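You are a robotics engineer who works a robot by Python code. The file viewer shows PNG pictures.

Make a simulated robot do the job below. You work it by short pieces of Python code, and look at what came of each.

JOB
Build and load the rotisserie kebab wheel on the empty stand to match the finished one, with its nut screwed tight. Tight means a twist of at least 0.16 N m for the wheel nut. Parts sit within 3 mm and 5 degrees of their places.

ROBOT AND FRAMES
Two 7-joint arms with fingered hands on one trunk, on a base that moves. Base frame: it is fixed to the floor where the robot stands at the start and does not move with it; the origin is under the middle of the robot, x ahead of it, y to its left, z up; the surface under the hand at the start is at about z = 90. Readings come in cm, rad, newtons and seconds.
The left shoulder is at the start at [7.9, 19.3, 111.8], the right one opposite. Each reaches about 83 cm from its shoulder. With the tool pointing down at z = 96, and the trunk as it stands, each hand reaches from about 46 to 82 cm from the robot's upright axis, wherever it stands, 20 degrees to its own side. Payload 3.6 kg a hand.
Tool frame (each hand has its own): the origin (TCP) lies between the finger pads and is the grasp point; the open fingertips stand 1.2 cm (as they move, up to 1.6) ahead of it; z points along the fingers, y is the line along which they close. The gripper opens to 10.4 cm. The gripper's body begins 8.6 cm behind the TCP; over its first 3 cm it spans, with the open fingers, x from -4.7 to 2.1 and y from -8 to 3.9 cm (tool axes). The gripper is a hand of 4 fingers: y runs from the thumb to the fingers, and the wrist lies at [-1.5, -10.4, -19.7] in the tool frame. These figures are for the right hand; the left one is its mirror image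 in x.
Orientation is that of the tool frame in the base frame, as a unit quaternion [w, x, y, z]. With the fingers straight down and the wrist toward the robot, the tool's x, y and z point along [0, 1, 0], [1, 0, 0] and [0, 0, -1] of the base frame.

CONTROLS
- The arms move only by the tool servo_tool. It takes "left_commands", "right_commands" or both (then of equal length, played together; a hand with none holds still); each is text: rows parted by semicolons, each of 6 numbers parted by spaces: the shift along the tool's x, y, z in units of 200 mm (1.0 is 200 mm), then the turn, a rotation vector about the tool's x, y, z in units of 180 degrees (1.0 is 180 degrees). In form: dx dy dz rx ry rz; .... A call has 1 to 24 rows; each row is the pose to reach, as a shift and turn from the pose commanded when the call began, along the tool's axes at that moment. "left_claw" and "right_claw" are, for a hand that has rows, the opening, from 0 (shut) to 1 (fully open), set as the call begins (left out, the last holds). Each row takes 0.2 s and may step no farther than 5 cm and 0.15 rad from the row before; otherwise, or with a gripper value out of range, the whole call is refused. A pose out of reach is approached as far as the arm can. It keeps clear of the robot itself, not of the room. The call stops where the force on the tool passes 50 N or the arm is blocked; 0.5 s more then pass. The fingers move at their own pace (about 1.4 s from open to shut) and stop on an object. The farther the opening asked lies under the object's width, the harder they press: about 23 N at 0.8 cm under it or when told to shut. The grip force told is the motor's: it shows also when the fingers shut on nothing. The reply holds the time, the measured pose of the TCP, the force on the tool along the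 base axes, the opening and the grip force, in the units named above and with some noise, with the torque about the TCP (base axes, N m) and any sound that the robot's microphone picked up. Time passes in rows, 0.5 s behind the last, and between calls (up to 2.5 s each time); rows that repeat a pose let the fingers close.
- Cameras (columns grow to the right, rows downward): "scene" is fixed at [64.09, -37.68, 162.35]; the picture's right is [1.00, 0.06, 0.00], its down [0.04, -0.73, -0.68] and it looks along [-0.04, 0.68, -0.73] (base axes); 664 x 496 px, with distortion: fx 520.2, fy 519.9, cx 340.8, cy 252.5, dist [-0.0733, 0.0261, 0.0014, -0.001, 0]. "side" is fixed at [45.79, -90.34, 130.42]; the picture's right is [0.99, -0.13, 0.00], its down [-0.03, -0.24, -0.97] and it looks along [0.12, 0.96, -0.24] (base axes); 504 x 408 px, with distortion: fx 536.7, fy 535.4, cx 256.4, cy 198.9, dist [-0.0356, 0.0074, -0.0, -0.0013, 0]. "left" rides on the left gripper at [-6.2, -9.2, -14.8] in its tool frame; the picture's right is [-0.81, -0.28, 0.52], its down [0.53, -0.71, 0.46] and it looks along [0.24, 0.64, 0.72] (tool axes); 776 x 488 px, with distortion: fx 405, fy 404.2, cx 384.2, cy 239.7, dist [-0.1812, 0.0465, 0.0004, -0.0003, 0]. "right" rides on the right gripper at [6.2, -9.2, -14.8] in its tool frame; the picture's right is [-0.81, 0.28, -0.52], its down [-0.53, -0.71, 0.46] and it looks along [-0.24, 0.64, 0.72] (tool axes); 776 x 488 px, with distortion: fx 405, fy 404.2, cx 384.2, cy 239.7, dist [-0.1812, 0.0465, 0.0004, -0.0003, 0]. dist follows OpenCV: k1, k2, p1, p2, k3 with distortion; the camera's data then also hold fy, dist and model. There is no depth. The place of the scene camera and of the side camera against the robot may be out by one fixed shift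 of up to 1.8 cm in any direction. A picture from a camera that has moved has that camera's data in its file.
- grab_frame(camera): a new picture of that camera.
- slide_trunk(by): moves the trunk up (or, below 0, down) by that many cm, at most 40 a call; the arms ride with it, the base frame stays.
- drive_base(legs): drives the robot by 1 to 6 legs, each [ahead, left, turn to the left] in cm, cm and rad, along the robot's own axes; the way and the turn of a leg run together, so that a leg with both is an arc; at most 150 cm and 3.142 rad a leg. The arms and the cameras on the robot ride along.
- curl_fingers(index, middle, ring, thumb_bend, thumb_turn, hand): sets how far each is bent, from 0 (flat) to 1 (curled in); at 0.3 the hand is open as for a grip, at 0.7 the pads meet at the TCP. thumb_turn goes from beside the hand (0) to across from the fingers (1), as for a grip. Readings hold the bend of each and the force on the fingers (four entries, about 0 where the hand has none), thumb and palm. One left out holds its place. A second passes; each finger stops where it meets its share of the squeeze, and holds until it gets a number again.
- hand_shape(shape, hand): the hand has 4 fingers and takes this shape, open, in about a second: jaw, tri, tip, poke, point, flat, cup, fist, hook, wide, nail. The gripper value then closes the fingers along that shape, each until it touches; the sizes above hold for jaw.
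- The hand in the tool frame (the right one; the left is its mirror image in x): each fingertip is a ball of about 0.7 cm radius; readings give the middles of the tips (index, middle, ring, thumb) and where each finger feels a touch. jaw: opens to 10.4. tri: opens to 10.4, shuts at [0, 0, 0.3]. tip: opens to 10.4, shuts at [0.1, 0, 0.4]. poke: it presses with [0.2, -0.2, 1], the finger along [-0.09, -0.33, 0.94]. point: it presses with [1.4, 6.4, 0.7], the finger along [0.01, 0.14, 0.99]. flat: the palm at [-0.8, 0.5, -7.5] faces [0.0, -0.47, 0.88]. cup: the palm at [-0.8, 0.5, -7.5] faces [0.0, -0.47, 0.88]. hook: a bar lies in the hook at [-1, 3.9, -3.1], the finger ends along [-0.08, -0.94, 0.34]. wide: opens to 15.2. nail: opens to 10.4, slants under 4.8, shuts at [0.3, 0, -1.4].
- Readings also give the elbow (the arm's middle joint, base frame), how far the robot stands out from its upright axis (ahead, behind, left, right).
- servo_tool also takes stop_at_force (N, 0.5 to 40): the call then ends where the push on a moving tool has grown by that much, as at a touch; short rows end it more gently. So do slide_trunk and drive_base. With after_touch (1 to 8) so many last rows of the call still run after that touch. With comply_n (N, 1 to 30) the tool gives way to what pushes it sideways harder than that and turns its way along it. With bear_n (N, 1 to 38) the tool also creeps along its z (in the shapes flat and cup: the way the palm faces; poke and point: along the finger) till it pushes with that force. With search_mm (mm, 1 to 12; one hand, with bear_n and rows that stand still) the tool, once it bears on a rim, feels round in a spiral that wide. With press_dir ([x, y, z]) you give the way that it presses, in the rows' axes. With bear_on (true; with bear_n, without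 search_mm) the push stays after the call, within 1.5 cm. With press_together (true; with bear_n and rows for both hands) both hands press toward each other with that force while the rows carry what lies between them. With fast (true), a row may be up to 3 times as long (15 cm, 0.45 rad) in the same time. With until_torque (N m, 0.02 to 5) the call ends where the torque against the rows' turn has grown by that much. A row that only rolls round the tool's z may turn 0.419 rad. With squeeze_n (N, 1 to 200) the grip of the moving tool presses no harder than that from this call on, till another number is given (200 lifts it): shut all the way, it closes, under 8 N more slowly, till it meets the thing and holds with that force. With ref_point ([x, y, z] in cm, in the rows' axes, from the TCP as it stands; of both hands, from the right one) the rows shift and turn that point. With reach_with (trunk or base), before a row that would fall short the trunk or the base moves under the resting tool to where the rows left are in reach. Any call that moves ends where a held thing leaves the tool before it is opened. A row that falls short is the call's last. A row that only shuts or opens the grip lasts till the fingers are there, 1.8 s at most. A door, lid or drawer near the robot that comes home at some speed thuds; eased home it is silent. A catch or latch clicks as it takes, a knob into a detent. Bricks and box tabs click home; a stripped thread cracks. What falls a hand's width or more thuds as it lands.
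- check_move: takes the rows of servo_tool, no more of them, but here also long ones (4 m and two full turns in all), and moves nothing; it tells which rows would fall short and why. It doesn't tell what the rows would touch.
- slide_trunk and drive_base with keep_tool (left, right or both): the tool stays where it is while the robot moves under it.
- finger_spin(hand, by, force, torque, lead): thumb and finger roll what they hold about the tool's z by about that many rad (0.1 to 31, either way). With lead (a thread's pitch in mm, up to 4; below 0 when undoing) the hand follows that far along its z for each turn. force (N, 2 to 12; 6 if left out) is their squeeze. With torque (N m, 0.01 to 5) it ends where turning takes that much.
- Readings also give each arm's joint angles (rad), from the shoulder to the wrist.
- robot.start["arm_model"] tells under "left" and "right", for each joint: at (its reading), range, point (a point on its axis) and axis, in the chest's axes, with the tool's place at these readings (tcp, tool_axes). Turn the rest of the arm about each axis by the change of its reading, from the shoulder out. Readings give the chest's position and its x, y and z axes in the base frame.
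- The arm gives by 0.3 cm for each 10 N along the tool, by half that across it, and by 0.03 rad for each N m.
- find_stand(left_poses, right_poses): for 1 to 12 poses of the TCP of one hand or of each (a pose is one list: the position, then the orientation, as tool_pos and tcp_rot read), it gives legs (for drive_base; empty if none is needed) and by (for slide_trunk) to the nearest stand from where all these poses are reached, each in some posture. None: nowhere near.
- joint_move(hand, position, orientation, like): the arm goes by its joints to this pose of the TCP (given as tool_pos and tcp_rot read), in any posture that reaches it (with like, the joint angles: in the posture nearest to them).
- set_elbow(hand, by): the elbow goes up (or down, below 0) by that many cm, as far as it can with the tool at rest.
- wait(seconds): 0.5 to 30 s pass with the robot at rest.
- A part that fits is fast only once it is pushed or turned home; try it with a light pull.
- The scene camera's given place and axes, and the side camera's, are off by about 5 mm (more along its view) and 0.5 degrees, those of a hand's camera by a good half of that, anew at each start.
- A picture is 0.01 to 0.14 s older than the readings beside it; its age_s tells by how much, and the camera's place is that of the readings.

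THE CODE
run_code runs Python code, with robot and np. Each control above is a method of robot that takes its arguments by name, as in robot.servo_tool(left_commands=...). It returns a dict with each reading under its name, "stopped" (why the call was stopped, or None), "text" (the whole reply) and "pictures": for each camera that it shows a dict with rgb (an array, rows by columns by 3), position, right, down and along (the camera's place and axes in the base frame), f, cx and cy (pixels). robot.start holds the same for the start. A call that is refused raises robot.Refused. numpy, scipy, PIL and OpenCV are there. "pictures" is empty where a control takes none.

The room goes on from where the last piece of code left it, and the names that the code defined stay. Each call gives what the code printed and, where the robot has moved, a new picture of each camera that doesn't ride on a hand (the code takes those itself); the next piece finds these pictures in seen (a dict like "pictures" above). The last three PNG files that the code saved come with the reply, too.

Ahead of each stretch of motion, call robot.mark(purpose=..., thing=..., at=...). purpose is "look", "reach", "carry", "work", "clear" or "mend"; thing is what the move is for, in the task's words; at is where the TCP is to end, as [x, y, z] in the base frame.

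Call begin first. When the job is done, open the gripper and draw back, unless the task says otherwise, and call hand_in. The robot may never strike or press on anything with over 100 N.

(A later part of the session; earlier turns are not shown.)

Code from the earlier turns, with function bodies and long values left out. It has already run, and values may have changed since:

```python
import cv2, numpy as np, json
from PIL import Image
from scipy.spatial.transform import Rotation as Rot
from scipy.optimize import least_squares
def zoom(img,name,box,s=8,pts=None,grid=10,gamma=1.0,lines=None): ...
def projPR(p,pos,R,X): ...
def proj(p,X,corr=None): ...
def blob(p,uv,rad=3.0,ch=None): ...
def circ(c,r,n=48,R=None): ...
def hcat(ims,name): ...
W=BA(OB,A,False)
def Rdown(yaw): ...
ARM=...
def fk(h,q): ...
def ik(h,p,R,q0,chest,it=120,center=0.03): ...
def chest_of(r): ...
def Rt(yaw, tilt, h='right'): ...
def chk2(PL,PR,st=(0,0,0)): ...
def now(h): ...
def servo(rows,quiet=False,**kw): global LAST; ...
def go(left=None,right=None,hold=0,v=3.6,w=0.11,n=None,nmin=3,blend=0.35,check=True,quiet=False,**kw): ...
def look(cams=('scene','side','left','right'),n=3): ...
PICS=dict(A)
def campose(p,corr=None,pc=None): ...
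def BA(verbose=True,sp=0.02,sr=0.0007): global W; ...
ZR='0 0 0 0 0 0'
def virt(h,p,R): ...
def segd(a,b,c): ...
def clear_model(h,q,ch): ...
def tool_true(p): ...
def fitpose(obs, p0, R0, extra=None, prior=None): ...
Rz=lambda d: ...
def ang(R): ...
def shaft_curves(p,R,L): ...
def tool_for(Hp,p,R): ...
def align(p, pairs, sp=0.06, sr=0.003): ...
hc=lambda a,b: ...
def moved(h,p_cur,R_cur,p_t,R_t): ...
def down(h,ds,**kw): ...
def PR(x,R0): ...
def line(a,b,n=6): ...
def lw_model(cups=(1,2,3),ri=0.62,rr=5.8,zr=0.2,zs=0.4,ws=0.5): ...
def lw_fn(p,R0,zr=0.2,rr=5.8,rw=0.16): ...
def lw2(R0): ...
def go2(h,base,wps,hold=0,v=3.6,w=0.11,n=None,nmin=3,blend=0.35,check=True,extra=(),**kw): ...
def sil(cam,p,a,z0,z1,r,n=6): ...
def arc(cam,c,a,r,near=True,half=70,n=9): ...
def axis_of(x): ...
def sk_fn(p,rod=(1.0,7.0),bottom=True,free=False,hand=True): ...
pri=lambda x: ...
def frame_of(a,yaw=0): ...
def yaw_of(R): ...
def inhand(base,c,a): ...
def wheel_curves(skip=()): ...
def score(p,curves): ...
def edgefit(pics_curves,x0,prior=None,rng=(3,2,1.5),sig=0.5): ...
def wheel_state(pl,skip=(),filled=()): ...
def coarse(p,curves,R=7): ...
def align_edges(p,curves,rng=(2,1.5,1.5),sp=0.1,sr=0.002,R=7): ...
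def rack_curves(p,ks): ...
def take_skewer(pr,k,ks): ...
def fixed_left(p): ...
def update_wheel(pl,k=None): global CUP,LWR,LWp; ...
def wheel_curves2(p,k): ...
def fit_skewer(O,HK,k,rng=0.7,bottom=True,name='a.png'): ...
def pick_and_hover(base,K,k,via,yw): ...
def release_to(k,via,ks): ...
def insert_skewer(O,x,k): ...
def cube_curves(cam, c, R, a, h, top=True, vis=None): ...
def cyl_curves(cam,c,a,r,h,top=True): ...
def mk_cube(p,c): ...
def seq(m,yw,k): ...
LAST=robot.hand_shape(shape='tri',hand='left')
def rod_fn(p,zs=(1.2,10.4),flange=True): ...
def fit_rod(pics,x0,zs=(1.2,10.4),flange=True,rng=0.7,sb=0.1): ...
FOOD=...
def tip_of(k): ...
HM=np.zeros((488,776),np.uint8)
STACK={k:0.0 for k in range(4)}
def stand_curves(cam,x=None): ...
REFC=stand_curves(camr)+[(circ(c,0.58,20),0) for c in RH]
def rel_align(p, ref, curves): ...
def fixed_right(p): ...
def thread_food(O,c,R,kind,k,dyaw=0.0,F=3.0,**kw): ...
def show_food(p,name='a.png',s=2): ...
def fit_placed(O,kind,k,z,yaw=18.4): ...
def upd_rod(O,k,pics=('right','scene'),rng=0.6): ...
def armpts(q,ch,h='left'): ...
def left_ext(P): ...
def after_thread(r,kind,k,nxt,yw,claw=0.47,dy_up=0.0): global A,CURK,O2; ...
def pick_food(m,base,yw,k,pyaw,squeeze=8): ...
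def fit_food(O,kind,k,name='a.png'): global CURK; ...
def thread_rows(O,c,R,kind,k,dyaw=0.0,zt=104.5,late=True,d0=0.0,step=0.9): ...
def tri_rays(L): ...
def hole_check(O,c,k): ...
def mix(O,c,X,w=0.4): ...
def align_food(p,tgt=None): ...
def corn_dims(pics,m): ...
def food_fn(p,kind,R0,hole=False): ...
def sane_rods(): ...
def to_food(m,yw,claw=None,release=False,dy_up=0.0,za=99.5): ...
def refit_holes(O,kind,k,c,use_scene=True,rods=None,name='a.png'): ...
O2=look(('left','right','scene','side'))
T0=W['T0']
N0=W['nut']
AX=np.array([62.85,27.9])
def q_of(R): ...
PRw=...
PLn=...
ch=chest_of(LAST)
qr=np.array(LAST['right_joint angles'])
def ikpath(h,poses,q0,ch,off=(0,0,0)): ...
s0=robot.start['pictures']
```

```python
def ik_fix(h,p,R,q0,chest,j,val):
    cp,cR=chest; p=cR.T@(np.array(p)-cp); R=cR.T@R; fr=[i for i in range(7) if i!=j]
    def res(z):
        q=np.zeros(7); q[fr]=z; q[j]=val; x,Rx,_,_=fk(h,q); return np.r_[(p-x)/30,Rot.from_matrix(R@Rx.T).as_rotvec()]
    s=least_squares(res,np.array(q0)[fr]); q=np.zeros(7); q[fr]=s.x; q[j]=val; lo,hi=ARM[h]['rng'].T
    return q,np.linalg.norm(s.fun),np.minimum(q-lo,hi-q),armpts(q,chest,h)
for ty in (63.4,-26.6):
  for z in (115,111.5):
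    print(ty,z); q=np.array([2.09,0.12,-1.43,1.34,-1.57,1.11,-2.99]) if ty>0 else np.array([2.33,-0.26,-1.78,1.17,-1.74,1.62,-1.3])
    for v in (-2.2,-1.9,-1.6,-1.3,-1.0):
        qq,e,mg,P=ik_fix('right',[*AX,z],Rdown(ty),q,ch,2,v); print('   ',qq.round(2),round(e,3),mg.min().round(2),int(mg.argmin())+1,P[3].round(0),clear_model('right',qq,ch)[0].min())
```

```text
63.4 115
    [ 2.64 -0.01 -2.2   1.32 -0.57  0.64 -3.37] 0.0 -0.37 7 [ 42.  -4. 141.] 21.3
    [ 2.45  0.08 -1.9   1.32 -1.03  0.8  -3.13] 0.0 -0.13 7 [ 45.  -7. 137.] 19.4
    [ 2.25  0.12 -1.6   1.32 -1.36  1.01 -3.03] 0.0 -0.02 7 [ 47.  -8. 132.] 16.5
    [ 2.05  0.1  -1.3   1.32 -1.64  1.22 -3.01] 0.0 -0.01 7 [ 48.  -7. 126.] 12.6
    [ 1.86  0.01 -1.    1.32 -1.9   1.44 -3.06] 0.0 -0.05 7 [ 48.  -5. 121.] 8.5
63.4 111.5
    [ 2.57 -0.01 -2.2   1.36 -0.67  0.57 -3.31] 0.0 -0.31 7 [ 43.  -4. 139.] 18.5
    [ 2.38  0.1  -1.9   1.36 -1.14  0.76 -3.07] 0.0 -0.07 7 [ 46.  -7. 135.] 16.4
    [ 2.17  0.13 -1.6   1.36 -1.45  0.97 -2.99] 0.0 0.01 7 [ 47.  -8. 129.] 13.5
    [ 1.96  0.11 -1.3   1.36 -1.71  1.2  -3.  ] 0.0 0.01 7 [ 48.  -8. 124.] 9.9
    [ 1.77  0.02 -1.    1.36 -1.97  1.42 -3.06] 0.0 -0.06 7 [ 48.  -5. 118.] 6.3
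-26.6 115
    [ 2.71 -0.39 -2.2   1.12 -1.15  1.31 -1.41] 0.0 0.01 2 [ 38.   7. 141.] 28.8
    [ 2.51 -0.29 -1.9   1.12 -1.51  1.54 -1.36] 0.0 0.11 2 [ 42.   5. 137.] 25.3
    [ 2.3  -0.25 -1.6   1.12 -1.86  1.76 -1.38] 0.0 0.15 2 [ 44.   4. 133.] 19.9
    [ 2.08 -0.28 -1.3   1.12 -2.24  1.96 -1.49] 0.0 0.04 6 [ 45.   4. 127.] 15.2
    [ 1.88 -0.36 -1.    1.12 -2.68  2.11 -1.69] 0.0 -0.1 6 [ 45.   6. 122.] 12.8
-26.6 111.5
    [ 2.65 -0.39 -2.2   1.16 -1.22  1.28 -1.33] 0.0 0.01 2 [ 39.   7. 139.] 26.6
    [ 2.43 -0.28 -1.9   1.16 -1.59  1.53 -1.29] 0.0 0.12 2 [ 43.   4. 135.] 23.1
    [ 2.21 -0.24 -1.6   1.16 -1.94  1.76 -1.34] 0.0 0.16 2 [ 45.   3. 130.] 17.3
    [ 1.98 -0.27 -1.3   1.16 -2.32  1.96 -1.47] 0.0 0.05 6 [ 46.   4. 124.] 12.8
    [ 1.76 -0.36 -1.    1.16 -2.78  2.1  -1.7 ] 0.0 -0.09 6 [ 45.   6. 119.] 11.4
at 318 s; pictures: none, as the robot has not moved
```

```python
pts=np.vstack([[tip_of(k) for k in range(4)],[tip_of(k)+[0,0,2.8] for k in range(4)],[[*AX,112.5],[*AX,115]]])
best=[]
from scipy.ndimage import binary_dilation
HMd=binary_dilation(HM>0,iterations=8)
for x in (60,64,68):
  for y in (46,49,52):
    for z in (106,109,112,115):
      for yw in (-55,-45,-35,-25,-15):
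        for tl in (0,15,30):
            R=Rt(yw,tl,'left'); v=virt('left',[x,y,z],R); uv=proj(v,pts); cam=v['position']
            if ((pts-cam)@v['along']).min()<5: continue
            m=min(uv[:,0].min(),775-uv[:,0].max(),uv[:,1].min(),487-uv[:,1].max())
            if m<25 or HMd[uv[:,1].astype(int),uv[:,0].astype(int)].any(): continue
            d=np.array([*AX,112.5])-cam; el=np.degrees(np.arcsin(-d[2]/np.linalg.norm(d)))
            rc=np.linalg.norm(cam-[57.4,37.6,128])
            if rc<14: continue
            best.append((el+1.0*np.linalg.norm(d),x,y,z,yw,tl,round(m),round(el),round(np.linalg.norm(d),1),cam.round(1),round(rc,1)))
best.sort(key=lambda t:t[0])
n=0
for b in best[:60]:
    q,e1,e2,mg,P=ik('left',b[1:4],Rt(b[4],b[5],'left'),[-0.7,2.0,1.0,1.5,2.0,-1.0,-0.3],ch)
    if e1<0.05 and mg.min()>0.15 and left_ext(P)+2<73.5:
        print(b[1:],q.round(2),round(left_ext(P)+2,1),P[3].round(0),P[5].round(0)); n+=1
        if n>11: break
```

```text
(60, 46, 109, -15, 30, 43, 26, np.float64(28.1), array([ 51.7,  50.4, 125. ]), np.float64(14.3)) [-0.46  1.77  0.81  1.61  2.3  -0.92 -0.13] 70.6 [ 24.  62. 127.] [ 53.  59. 125.]
(64, 46, 109, -35, 30, 33, 26, np.float64(28.5), array([ 57.7,  53. , 125. ]), np.float64(15.7)) [-0.89  2.06  1.17  1.1   2.54 -1.27 -0.6 ] 69.7 [ 33.  58. 127.] [ 62.  61. 125.]
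(60, 46, 109, -25, 30, 32, 26, np.float64(28.9), array([ 52.6,  51.8, 125. ]), np.float64(15.3)) [-0.62  1.84  0.93  1.47  2.44 -1.05 -0.36] 70.8 [ 26.  61. 127.] [ 55.  61. 125.]
(64, 46, 109, -25, 30, 29, 27, np.float64(27.7), array([ 56.6,  51.8, 125. ]), np.float64(14.5)) [-0.79  1.97  1.07  1.28  2.49 -1.09 -0.42] 70.0 [ 30.  59. 127.] [ 59.  61. 125.]
(60, 49, 112, -15, 30, 48, 29, np.float64(31.9), array([ 51.7,  53.4, 128. ]), np.float64(16.8)) [-0.45  1.76  0.87  1.5   2.32 -1.06 -0.17] 72.2 [ 24.  62. 127.] [ 53.  62. 128.]
(64, 49, 112, -25, 30, 44, 29, np.float64(31.7), array([ 56.6,  54.8, 128. ]), np.float64(17.2)) [-0.78  1.98  1.14  1.14  2.48 -1.23 -0.44] 71.8 [ 31.  59. 128.] [ 59.  64. 128.]
(60, 46, 112, -55, 30, 44, 29, np.float64(31.6), array([ 56.5,  54.7, 128. ]), np.float64(17.2)) [-0.87  2.12  1.21  1.01  2.56 -1.59 -0.81] 69.3 [ 35.  57. 128.] [ 63.  61. 128.]
(60, 46, 112, -45, 30, 47, 30, np.float64(31.3), array([ 55.,  54., 128.]), np.float64(16.6)) [-0.79  2.02  1.15  1.16  2.55 -1.42 -0.66] 70.0 [ 32.  59. 128.] [ 61.  61. 128.]
(64, 49, 112, -35, 30, 59, 28, np.float64(32.5), array([ 57.7,  56. , 128. ]), np.float64(18.4)) [-0.89  2.08  1.24  0.95  2.52 -1.42 -0.62] 71.6 [ 34.  57. 127.] [ 62.  64. 128.]
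(60, 49, 112, -25, 30, 60, 28, np.float64(32.7), array([ 52.6,  54.8, 128. ]), np.float64(17.9)) [-0.6   1.84  0.99  1.35  2.44 -1.19 -0.39] 72.4 [ 26.  61. 127.] [ 55.  64. 128.]
(60, 46, 112, -35, 30, 56, 30, np.float64(30.9), array([ 53.7,  53. , 128. ]), np.float64(15.8)) [-0.7   1.93  1.07  1.31  2.5  -1.27 -0.5 ] 70.6 [ 29.  60. 128.] [ 58.  61. 128.]
(64, 49, 112, -45, 30, 45, 28, np.float64(33.2), array([ 59.,  57., 128.]), np.float64(19.4)) [-0.98  2.21  1.35  0.71  2.5  -1.63 -0.79] 71.3 [ 37.  55. 126.] [ 65.  64. 128.]
at 318 s; pictures: none, as the robot has not moved
```

```python
LP=(np.array([60,47,112.]),Rt(-25,30,'left'))
robot.mark(purpose='clear',thing='corn piece',at=LP[0].tolist())
r=servo({'left':[ZR]},left_claw=0.5); STACK[1]+=FOOD['C']['h']
tp,tR=now('left')
r=go2('left',(tp,tR),[([tp[0],tp[1],116],tR),([60.4,41,115.5],Rt(-8,15,'left')),LP],v=3.0,hold=1,blend=0.25)
B=look(('left','right','scene','side')); fixed_right(B['right']); CURK=-1
Image.fromarray(B['left']['rgb']).save('a.png')
ims=fit_placed([B['right'],B['scene']],'C',1,STACK[1])
hcat([zoom(B['right'],None,(140,40,350,310),3,grid=0)]+ims,'b.png')
```

```text
left pos [61.12, 33.33, 107.41] F [0.9, -0.1, 0.5] M [0.02, 0.01, 0.02] w 5.24 grip 0.1 ff [0.1, 0.0, 0.0, 0.1, 0.0, 0.1] q [-0.62, 2.19, 1.04, 2.13, 1.14, -1.26, 1.5] elb [34.46, 55.31, 132.53]
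t 319.1 stopped None ["left joints allow a turn about the tool's z of: [2.967, -1.222]"]
left pos [59.81, 47.08, 111.99] F [0.8, 0.2, 0.2] M [-0.03, -0.01, 0.0] w 5.25 grip 0.0 ff [0.1, 0.0, 0.0, 0.0, 0.0, 0.0] q [-0.7, 1.82, 1.15, 1.43, 2.35, -1.17, -0.29] elb [25.96, 61.19, 126.26]
t 322.4 stopped None ["left joints allow a turn about the tool's z of: [1.047, -2.618]"]
right shift px [[-0.05  0.58]] 0.09
placed 1 [ 60.99  33.44 107.73] off [-0.03  0.05  0.07] [18.4   0.06  0.15] 0.27
at 322 s; pictures: scene, side, a.png, b.png
```

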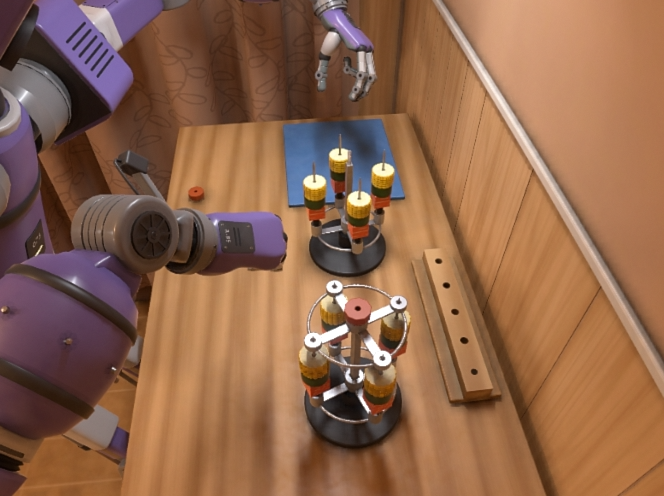

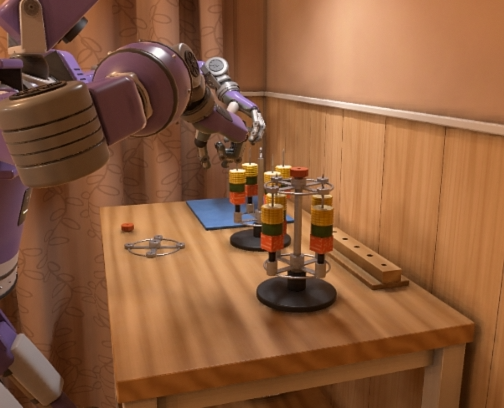

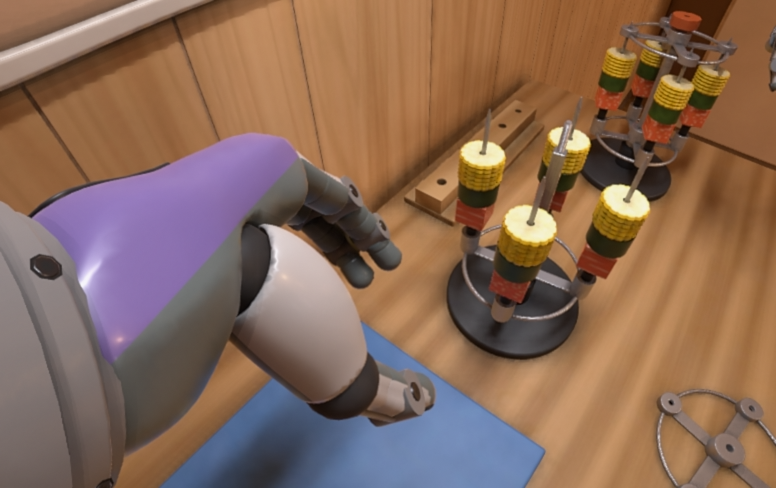

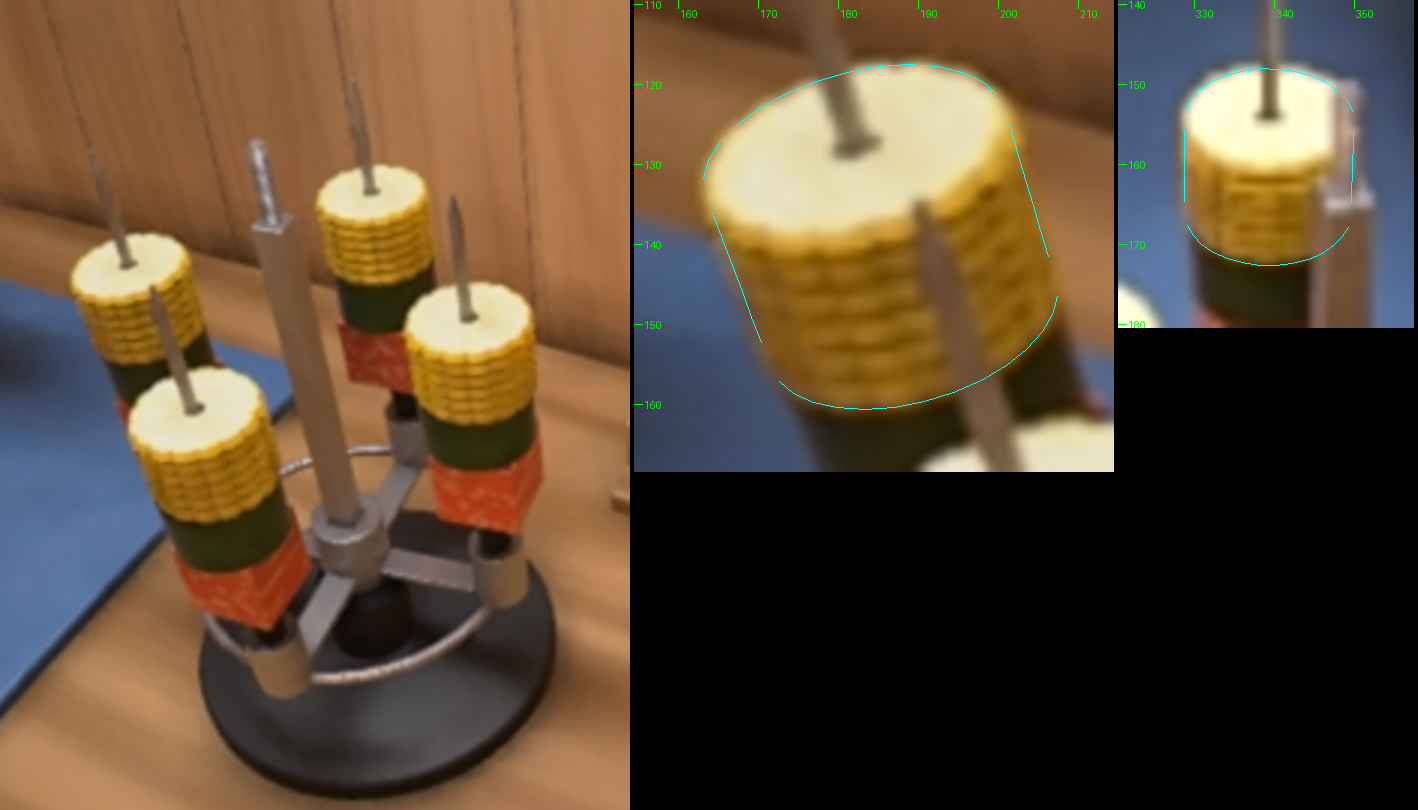

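```python
B=look(('left','right','scene','side'),8); fixed_right(B['right']); pl,pr,ps=B['left'],B['right'],B['scene']
PICS['Bl2'],PICS['Br2'],PICS['Bs2']=pl,pr,ps
print(type(REFC),len(REFC),[ (c.mean(0).round(1).tolist(),len(c)) for c,_ in REFC])
pts=[tip_of(k) for k in range(4)]+[np.array([*AX,112.55])]
names=['T0','Txp','Typ','Tym','Rnut','rk1','rk2','rk5']
hcat([zoom(pl,None,(470,85,680,235),6,pts=[proj(pl,p)[0] for p in pts]),zoom(pl,None,(650,385,776,488),4,pts=[proj(pl,W[n])[0] for n in names])],'a.png')
hcat([zoom(pr,None,(160,55,310,185),7,pts=[proj(pr,p)[0] for p in pts]),zoom(ps,None,(305,125,395,205),8,pts=[proj(ps,p)[0] for p in pts])],'b.png')
```

```text
right shift px [[-0.05  0.59]] 0.1
<class 'list'> 4 [([59.9, 24.0, 90.3], 30), ([65.3, 31.3, 91.2], 30), ([79.1, 22.6, 93.7], 21), ([80.0, 17.2, 93.7], 21)]
at 322 s; pictures: a.png, b.png
```

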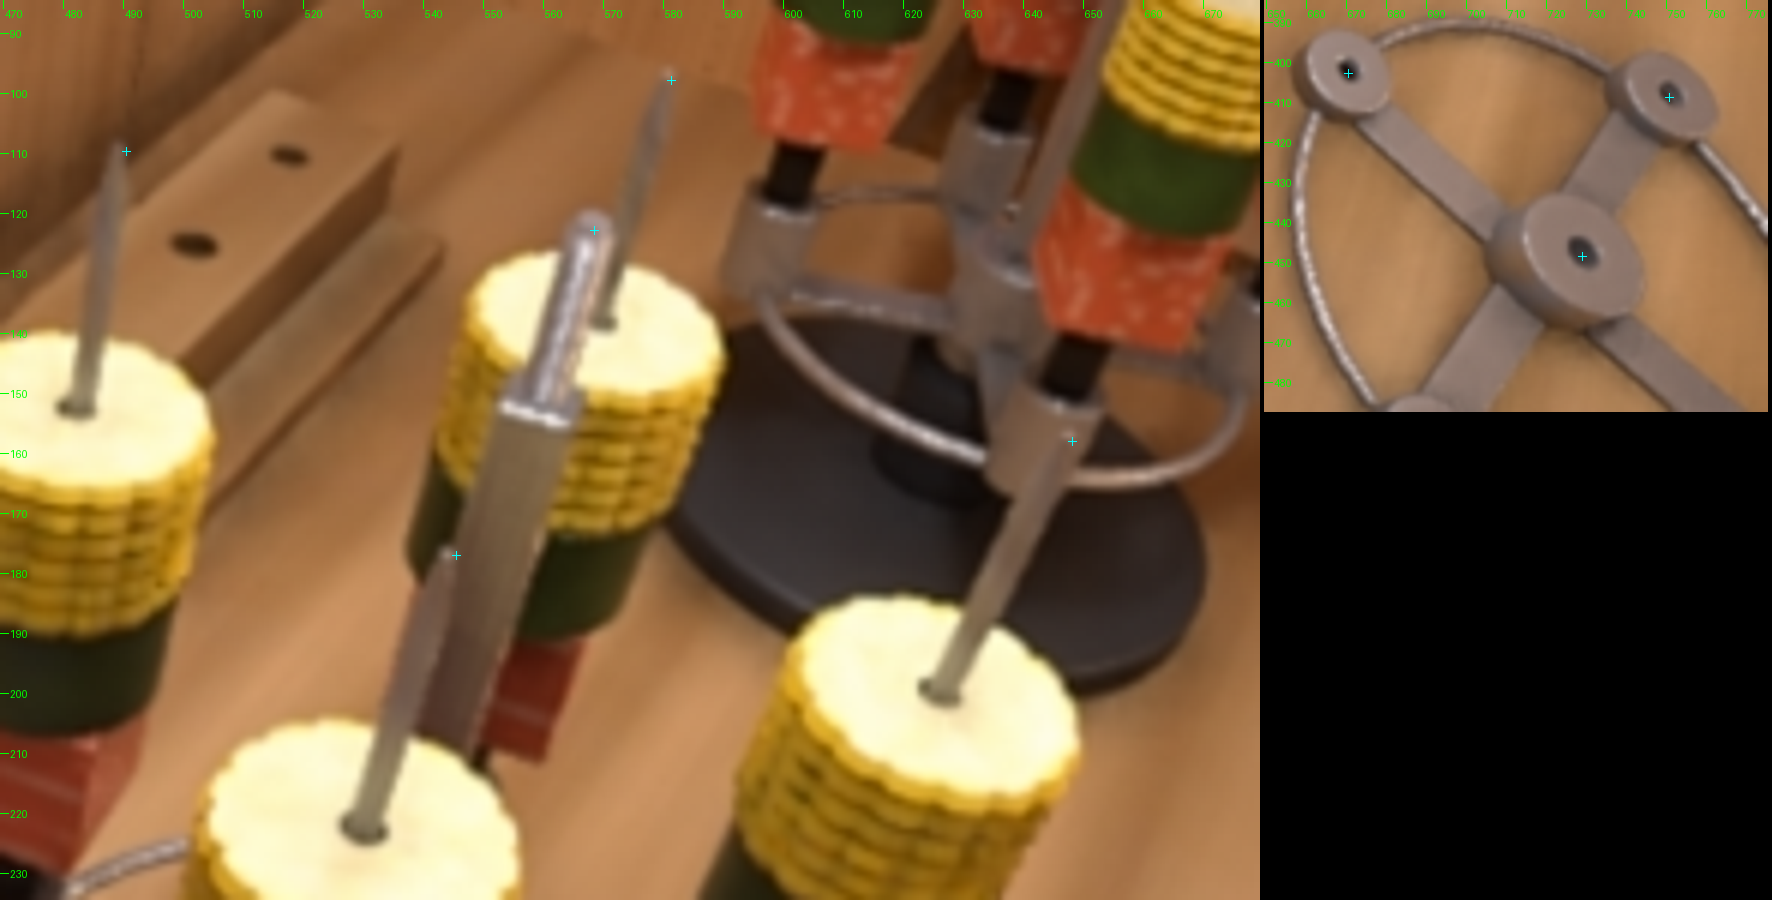

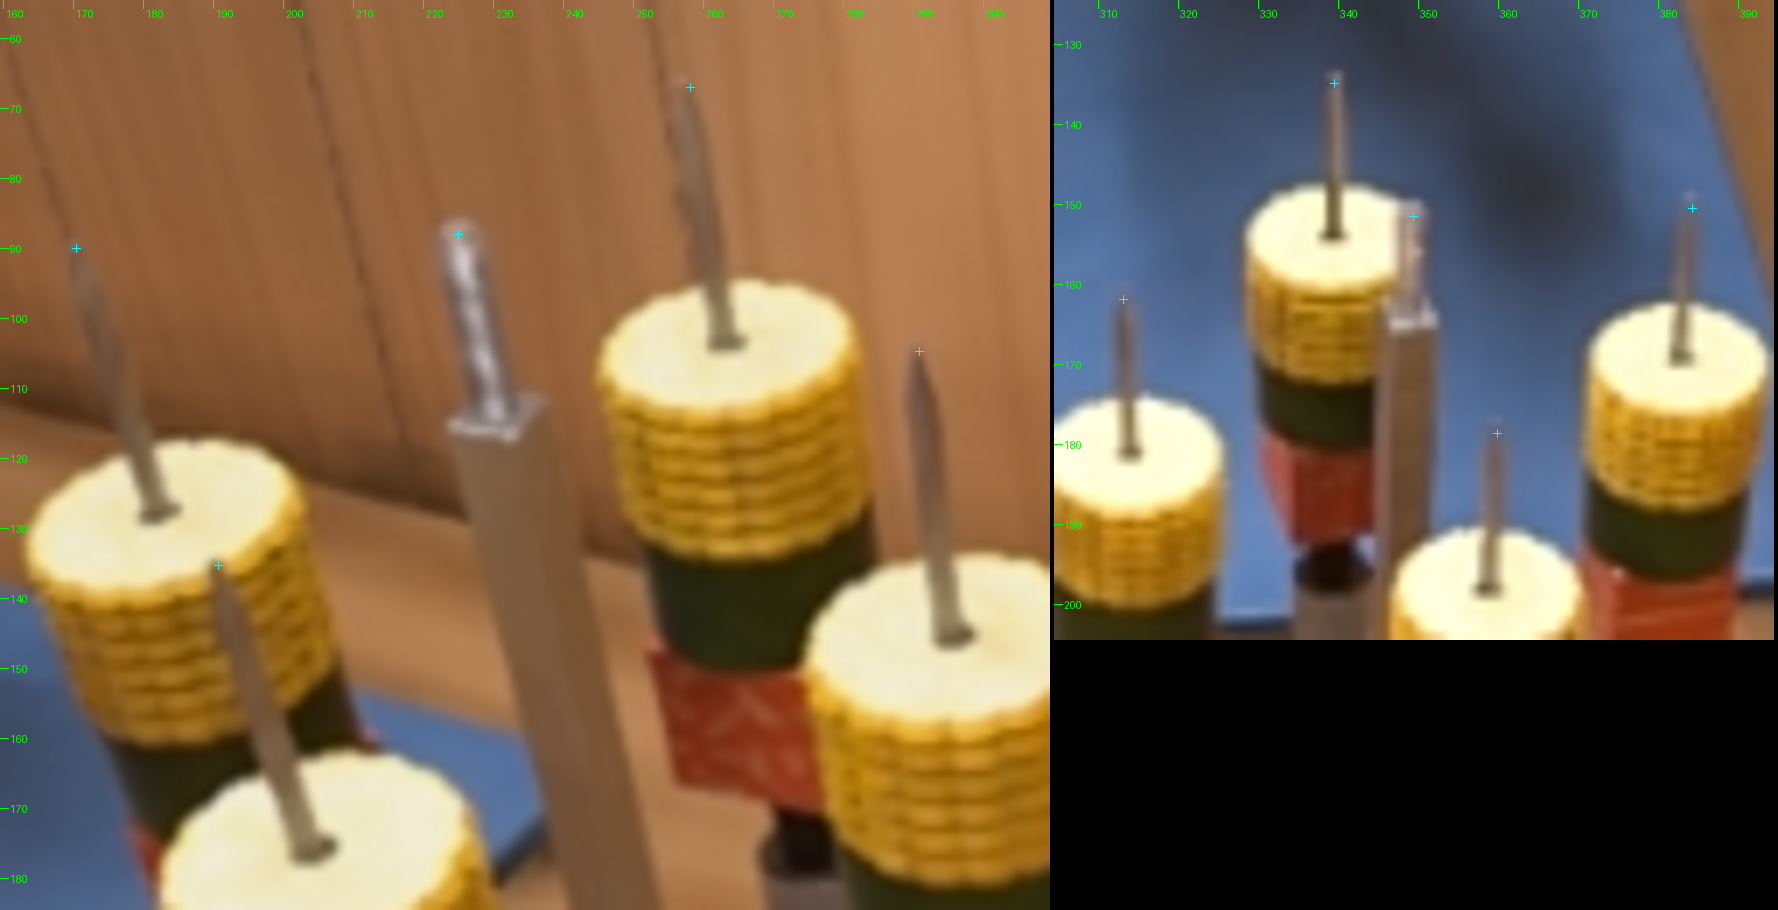

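```python
UL=np.array([[489.5,108.5],[544.0,176.3],[647.5,157.2],[580.8,96.5],[568.0,121.5]])
UR=np.array([[257.1,66.5],[169.9,89.6],[190.4,135.1],[290.5,104.4],[225.1,87.2]])
US=np.array([[384.0,149.3],[339.6,134.0],[313.1,161.3],[359.6,177.6],[349.1,150.8]])
st=[(W[n],blob(pl,blob(pl,proj(pl,W[n])[0],5),4.5)) for n in ['T0','Txp','Tym']]
pl['pc']=np.zeros(6)
def res(x):
    X=x[6:].reshape(5,3); pos,R=campose(pl,None,x[:6])
    return np.r_[(projPR(pl,pos,R,X)-UL).ravel()/0.4,(proj(pr,X)-UR).ravel()/0.4,(proj(ps,X)-US).ravel()/np.tile([0.25,0.5],5),np.concatenate([(projPR(pl,pos,R,P)[0]-u)/0.6 for P,u in st]),x[:3]/0.12,x[3:6]/0.003]
s=least_squares(res,np.r_[np.zeros(6),np.ravel(pts)]); pl['pc']=s.x[:6]; TIPS=s.x[6:].reshape(5,3)
print(pl['pc'].round(3),abs(s.fun).max().round(2)); print(TIPS.round(2))
cen=TIPS[:4,:2].mean(0); d=TIPS[:4,:2]-cen
print('centre',cen.round(2),'stud-centre',(TIPS[4,:2]-cen).round(2),'r',np.linalg.norm(d,axis=1).round(2),'yaw',((np.degrees(np.arctan2(d[:,1],d[:,0]))+360)%90).round(2))
Tw=np.array([W[n][:2] for n in ['Txp','Typ','Txm','Tym']]); dd=Tw-Tw.mean(0); print('wheel',Tw.mean(0).round(2),np.linalg.norm(dd,axis=1).round(2),((np.degrees(np.arctan2(dd[:,1],dd[:,0]))+360)%90).round(2))
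print(chk2(None,[([44,18,106],Rdown(32)),([*T0[:2],98],Rdown(39.9)),([*T0[:2],91.5],Rdown(39.9)),([*T0[:2],100],Rdown(39.9)),([47,27,114],Rdown(10)),([53,27.5,116],Rdown(-10)),([*AX,116],Rdown(-26.6)),([*AX,111.2],Rdown(-26.6))]))
for ny in (70,80,90,100):
    print(ny,chk2(None,[([45,28,112],Rdown(40)),([*N0[:2],97],Rdown(ny)),([*N0[:2],91.4],Rdown(ny))]))
```

```text
[ 0.057  0.023  0.024 -0.     0.     0.002] 1.36
[[ 68.34  29.68 111.84]
 [ 61.    33.42 111.83]
 [ 57.28  25.96 111.76]
 [ 64.65  22.34 111.8 ]
 [ 62.83  27.89 112.62]]
centre [62.82 27.85] stud-centre [0.01 0.04] r [5.81 5.86 5.85 5.81] yaw [18.38 18.04 18.87 18.41]
wheel [38.45 26.81] [5.81 5.82 5.81 5.81] [84.9  84.92 84.94 84.92]
right hand would fall short: row 5, 6, 7, 8 (row 5: the arm would meet the other arm; short by 16.4 cm and 0.541 rad; another post
70 right hand would fall short: row 2, 3 (row 2: the arm would meet the other arm; short by 15.2 cm and 0.332 rad; another posture of
80 right hand would fall short: row 2, 3 (row 2: the arm would meet the other arm; short by 14.7 cm and 0.419 rad; another posture of
90 right hand would fall short: row 2, 3 (row 2: the arm would meet the other arm; short by 14.1 cm and 0.506 rad; another posture of
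100 right hand would fall short: row 2, 3 (row 2: the arm would meet the other arm; short by 13.3 cm and 0.576 rad; another posture of
at 322 s; pictures: scene, side
```

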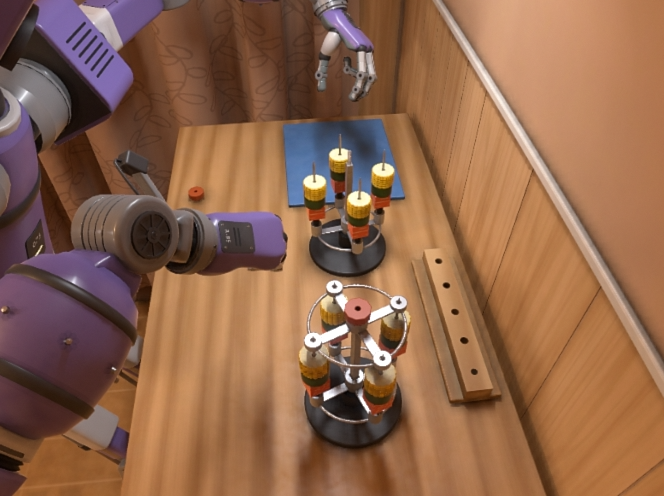

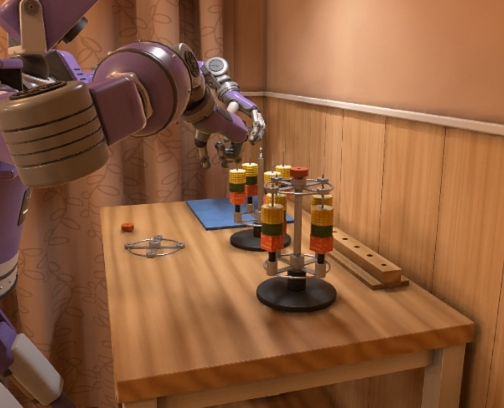

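```python
AX=np.array([62.82,27.87])
pre=[([44,18,104],Rdown(32)),([*T0[:2],97],Rdown(39.9)),([*T0[:2],91.5],Rdown(39.9))]
for nm,mid in {'a':[([*T0[:2],95],Rdown(39.9)),([44,24,100],Rdown(39.9)),([46,23,114],Rdown(30)),([54,25,116],Rdown(5))],
  'b':[([*T0[:2],95],Rdown(39.9)),([45,22,102],Rdown(35)),([48,20,115],Rdown(20)),([55,23,116],Rdown(-5))],
  'c':[([*T0[:2],95],Rdown(39.9)),([45,26,100],Rdown(39.9)),([46,26,115],Rdown(39.9)),([55,27,116],Rdown(10))]}.items():
    print(nm,chk2(None,pre+mid+[([*AX,116],Rdown(-26.6)),([*AX,111.2],Rdown(-26.6))]))
for st in [(0,0,0),(-4,0,0),(-7,0,0),(-10,0,0)]:
  for ny in (70,85,100):
    print(st,ny,chk2(None,[([46,24,110],Rdown(40)),([40,32,98],Rdown(ny-10)),([*N0[:2],96],Rdown(ny)),([*N0[:2],91.4],Rdown(ny))],st))
```

```text
a every row is in reach
b every row is in reach
c every row is in reach
(0, 0, 0) 70 right hand would fall short: row 3 (row 3: the arm would meet the other arm; short by 4.7 cm and 0.052 rad; another posture of the
(0, 0, 0) 85 every row is in reach
(0, 0, 0) 100 every row is in reach
(-4, 0, 0) 70 every row is in reach
(-4, 0, 0) 85 every row is in reach
(-4, 0, 0) 100 every row is in reach
(-7, 0, 0) 70 every row is in reach
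(-7, 0, 0) 85 every row is in reach
(-7, 0, 0) 100 every row is in reach
(-10, 0, 0) 70 every row is in reach
(-10, 0, 0) 85 every row is in reach
(-10, 0, 0) 100 right hand would fall short: row 2, 3, 4 (row 2: joint 7 at its end (1 is at the shoulder); short by 1.8 cm and 0.105 rad; another
at 322 s; pictures: scene, side
```

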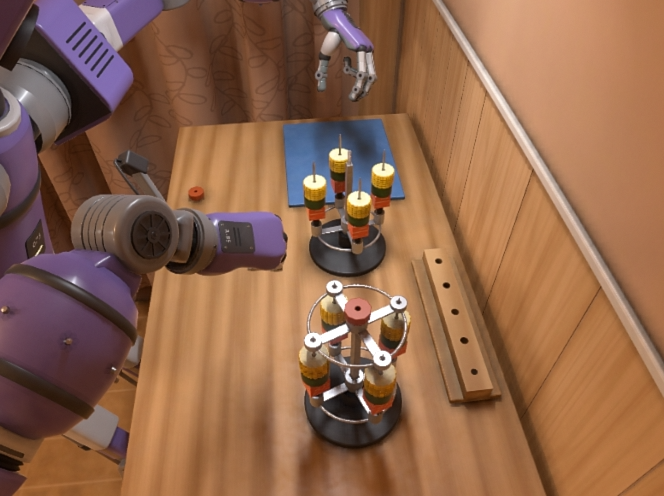

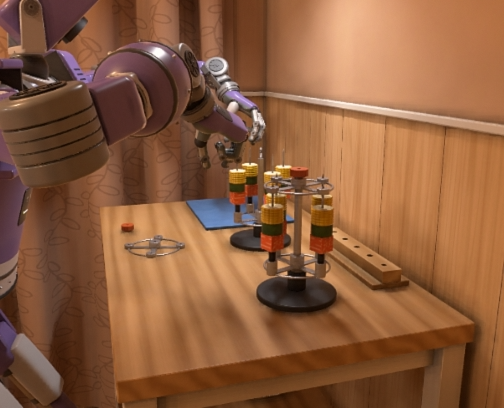

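```python
PL_REF=pl
robot.mark(purpose='reach',thing='top wheel',at=[T0[0],T0[1],91.5])
r=go(right=[([43.5,19,103],Rdown(33)),([T0[0],T0[1],96.3],Rdown(39.9))],v=3.2,hold=1,right_claw=0.40)
D=look(('right','left','scene'),4); print(LAST['right_fingertips'])
TN=['T0','Txp','Typ','Txm','Tym']
zoom(D['right'],'a.png',(0,0,776,488),2,pts=[proj(D['right'],W[n])[0] for n in TN+['nut']],grid=0)
print({n:proj(D['right'],W[n])[0].round(1).tolist() for n in TN+['nut']})
```

```text
right pos [38.53, 26.86, 96.5] F [0.4, -1.4, 0.5] M [-0.01, 0.01, 0.03] w 3.91 grip 0.1 ff [0.1, 0.1, 0.0, 0.0, 0.1, 0.1] q [1.85, 0.02, -1.76, 2.26, -2.43, 1.51, -1.52] elb [47.42, -4.72, 118.94]
t 325.2 stopped None ["right joints allow a turn about the tool's z of: [0.349, -1.047]"]
[[-0.02, 2.79, 0.4], [-0.91, -0.41, -4.66], [-2.48, -0.73, -5.55], [0.05, -2.89, 0.29]]
{'T0': [343.2, 346.3], 'Txp': [414.2, 322.6], 'Typ': [302.6, 255.5], 'Txm': [235.9, 383.7], 'Tym': [377.9, 451.5], 'nut': [124.2, 150.5]}
at 325 s; pictures: scene, side, a.png
```

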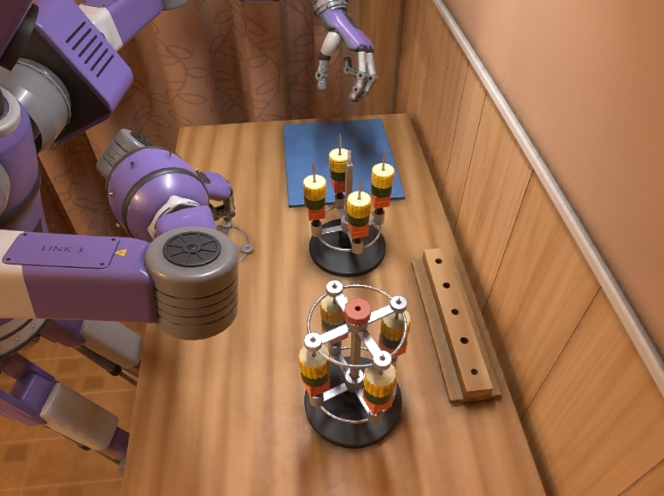

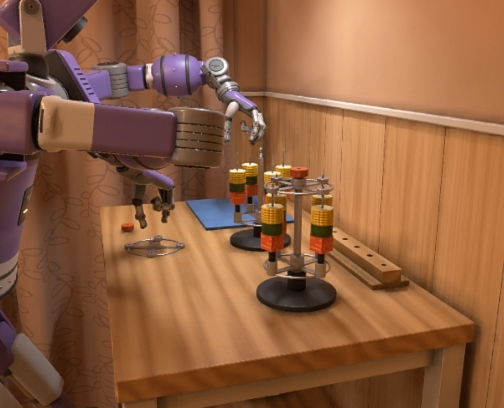

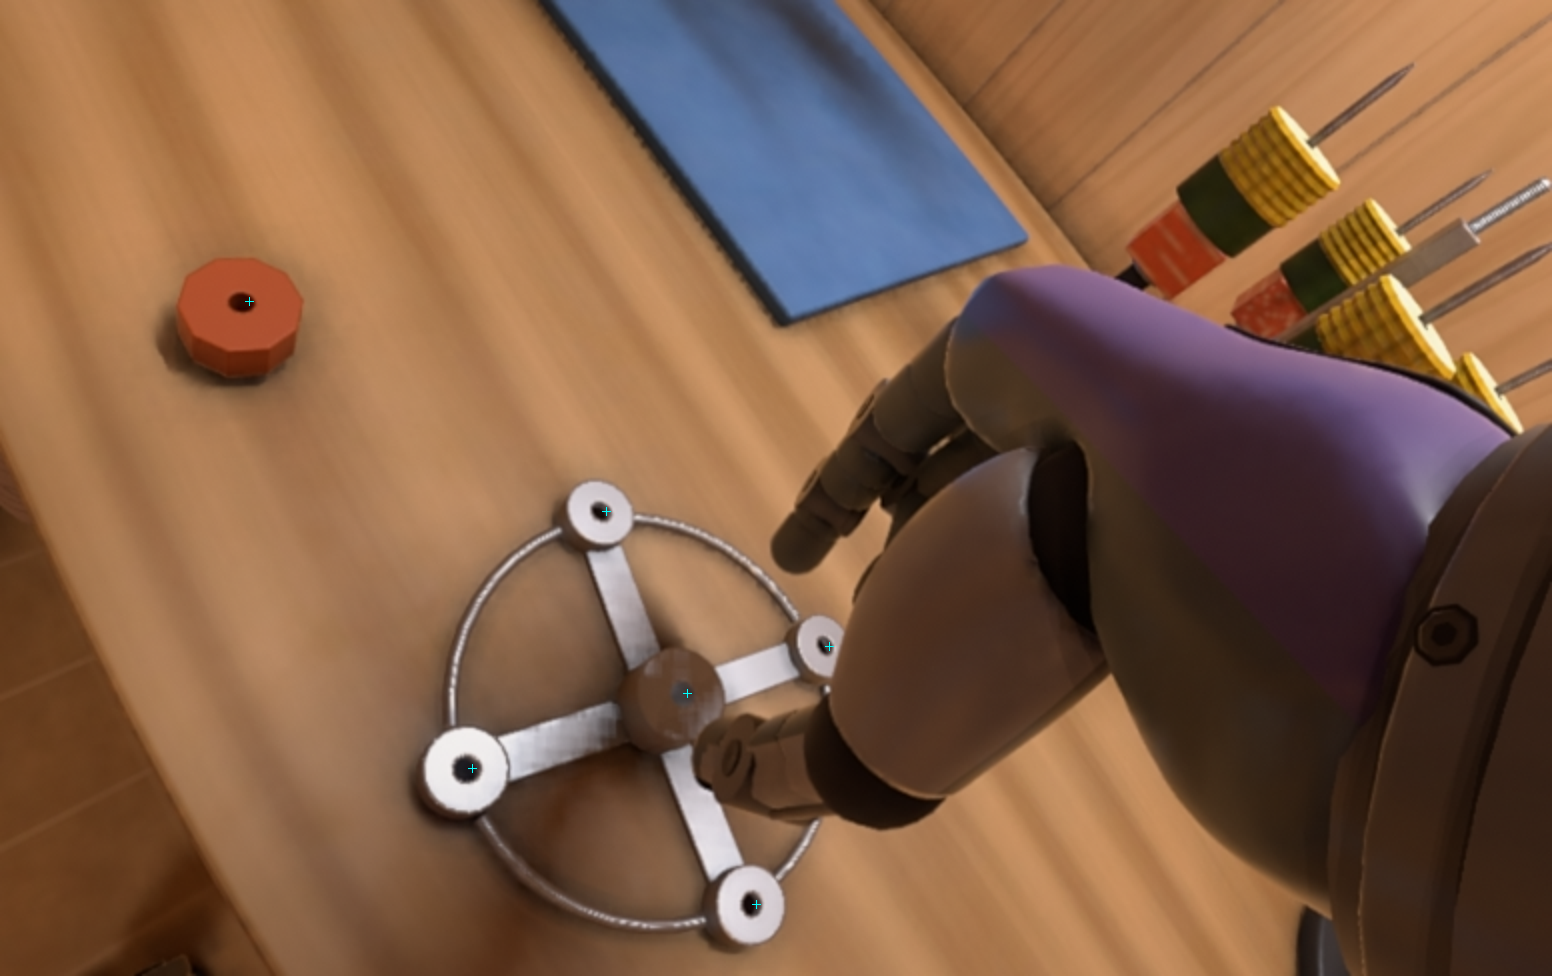

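```python
pr=D['right']; pr['pc']=np.zeros(6)
prs=[(W[n],blob(pr,blob(pr,proj(pr,W[n])[0]+[-2.5,0],9),8),0.3) for n in TN[1:]]+[(W['nut'],blob(pr,blob(pr,proj(pr,W['nut'])[0]+[-3.5,0],9),8),0.8)]
print(align(pr,prs,0.12,0.003).round(1),pr['pc'].round(3)); base=tool_true(pr); print(base[0],ang(base[1]@Rdown(0).T))
PICS['Dr2']=pr
q=np.array(LAST['right_joint angles']); ch=chest_of(LAST); print(clear_model('right',q,ch))
WP=[([*T0[:2],91.55],Rdown(39.9)),([*T0[:2],95],Rdown(39.9)),([44.5,24.5,101],Rdown(38)),([46,24.5,114],Rdown(28)),([54,26,116],Rdown(3)),([*AX,115.6],Rdown(-26.6)),([*AX,111.4],Rdown(-26.6))]
for p,R in WP:
    q,e1,e2,mg,P=ik('right',p,R,q,ch,center=0.0); print(np.round(p,1),round(e1,2),q.round(2),mg.min().round(2),clear_model('right',q,ch))
zoom(pr,'a.png',(200,225,440,485),4,pts=[proj(pr,W[n])[0] for n in TN],lines=[proj(pr,circ(W['T0'],1.25,40))]+[proj(pr,circ(W[n],1.0,30)) for n in TN[1:]])
zoom(pr,'b.png',(75,115,165,205),10,pts=[proj(pr,W['nut'])[0]],lines=[proj(pr,circ(W['nut'],1.55,40))])
```

```text
[-1.  -0.1  0.   0.1 -0.1 -0.4  0.7  0.5  0.6 -0.3] [ 0.135 -0.031  0.043 -0.001  0.001  0.001]
[38.471 26.94  96.365] [39.71  0.18  0.17]
(array([ 7.7, 14.7, 12.2,  7.2]), array([ 47.6,  -4.8, 119. ]))
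[38.4 26.8 91.6] 0.0 [ 1.77  0.02 -1.89  2.21 -2.57  1.45 -1.5 ] 0.3 (array([ 6.8, 14.2, 11.5,  6.3]), array([ 47.1,  -4.8, 116.2]))
[38.4 26.8 95. ] 0.0 [ 1.83  0.02 -1.8   2.26 -2.47  1.49 -1.51] 0.26 (array([ 7.4, 14.5, 11.9,  6.9]), array([ 47.5,  -4.8, 118.2]))
[ 44.5  24.5 101. ] 0.0 [ 1.96  0.19 -1.65  2.23 -2.26  1.4  -1.68] 0.28 (array([10.4, 12.5, 11.8, 10.5]), array([ 47.8, -10. , 122.8]))
[ 46.   24.5 114. ] 0.0 [ 2.19  0.15 -1.37  2.12 -1.9   1.59 -1.66] 0.4 (array([17.4, 20.5, 20.1, 16.9]), array([ 46.9,  -9. , 130.7]))
[ 54  26 116] 0.0 [ 2.25  0.02 -1.43  1.74 -1.9   1.72 -1.51] 0.28 (array([18.6, 21.7, 21.4, 18.1]), array([ 46.4,  -4.7, 132.3]))
[ 62.8  27.9 115.6] 0.0 [ 2.26 -0.26 -1.53  1.11 -1.93  1.81 -1.41] 0.15 (array([19.6, 22.7, 22.2, 19.1]), array([ 44.7,   3.6, 131.8]))
[ 62.8  27.9 111.4] 0.0 [ 2.19 -0.24 -1.58  1.17 -1.97  1.78 -1.34] 0.16 (array([17.4, 20. , 19.6, 16.9]), array([ 45.4,   3.3, 129.6]))
at 325 s; pictures: a.png, b.png
```

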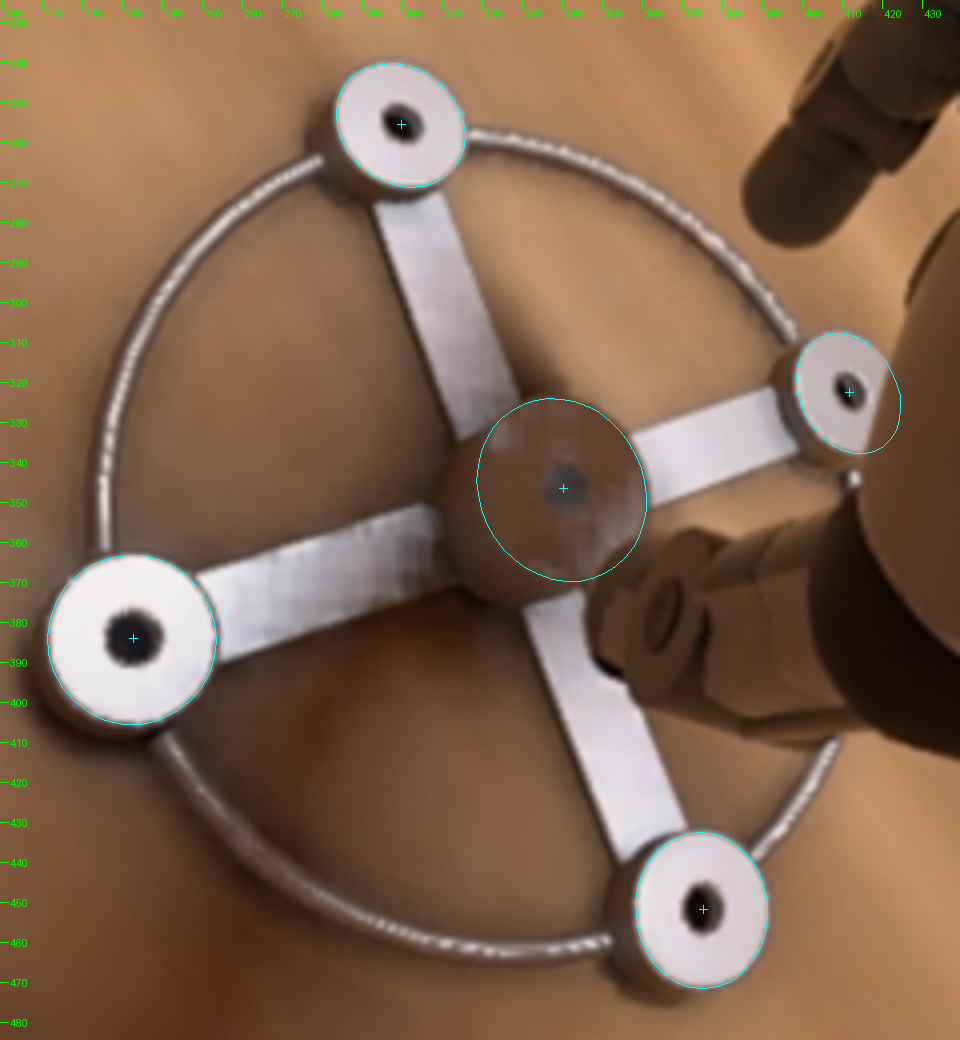

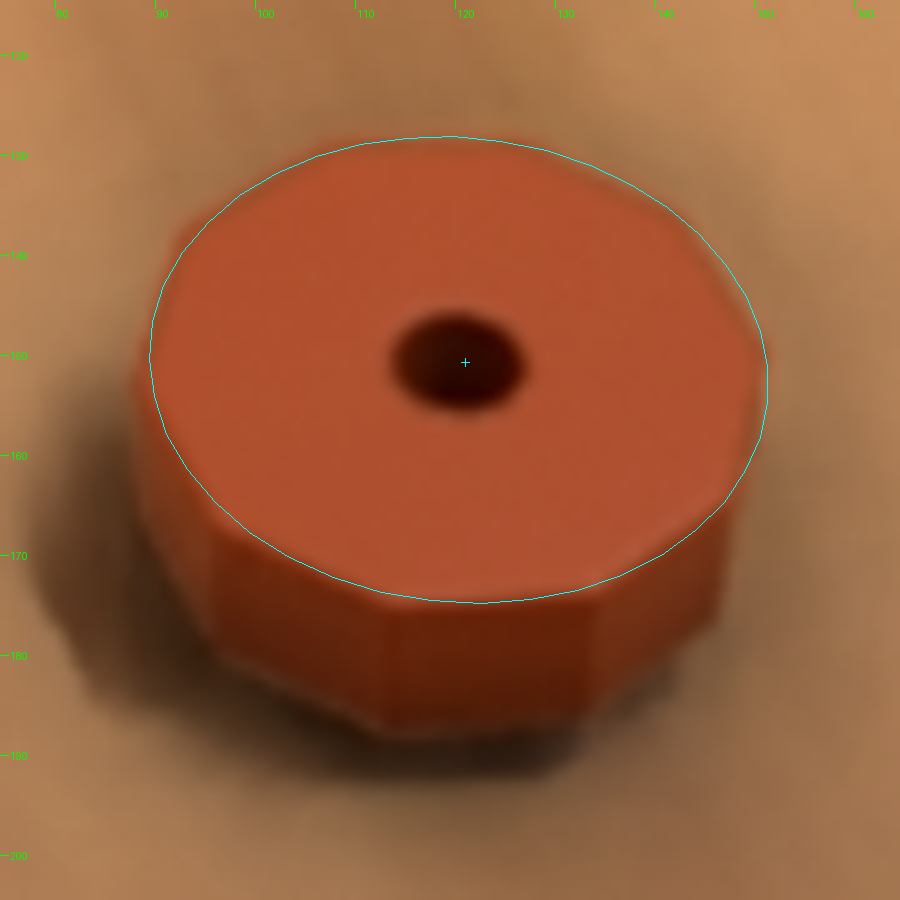

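```python
Rg=Rdown(39.9); pg=np.array([38.45,26.81,91.56])+Rg@[-0.015,0.05,0]
r=go2('right',base,[(pg+[0,0,2.2],Rg),(pg,Rg)],v=1.5,hold=1,blend=0.25)
G0=look(('right','left'),2)
robot.mark(purpose='carry',thing='top wheel',at=[AX[0],AX[1],111.4])
r=servo({'right':[ZR,ZR]},right_claw=0.0,squeeze_n=18); print(LAST['right_fingertips'],LAST['right_touch'])
G1=look(('right','left'),3)
hcat([zoom(G0['right'],None,(230,170,520,488),3,grid=0),zoom(G1['right'],None,(230,170,520,488),3,grid=0)],'a.png')
hcat([zoom(G1['left'],None,(630,350,776,488),5,grid=0)],'b.png')
```

```text
right pos [38.44, 26.76, 91.63] F [-0.1, -0.4, -0.6] M [0.0, 0.01, -0.03] w 3.91 grip 0.0 ff [0.1, 0.0, 0.0, 0.1, 0.0, 0.1] q [1.78, 0.03, -1.89, 2.22, -2.57, 1.44, -1.5] elb [46.96, -5.13, 116.3]
t 326.7 stopped None ["right joints allow a turn about the tool's z of: [1.396, -1.047]"]
right pos [38.46, 26.74, 91.61] F [-0.1, 0.4, -0.4] M [0.0, 0.01, -0.01] w 1.88 grip 18.0 ff [16.4, 0.0, 0.0, 0.0, 16.1, 0.1] q [1.78, 0.03, -1.89, 2.22, -2.57, 1.44, -1.5] elb [46.96, -5.13, 116.3]
t 328.4 stopped None ["right joints allow a turn about the tool's z of: [1.396, -1.047]"]
[[0.01, 1.49, 0.46], [-0.81, -0.33, -5.43], [-2.44, -0.55, -6.24], [0.0, -1.88, 0.27]] [[0.05, 1.1, 0.43], None, None, [0.14, -1.43, 0.38]]
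at 328 s; pictures: scene, side, a.png, b.png
```

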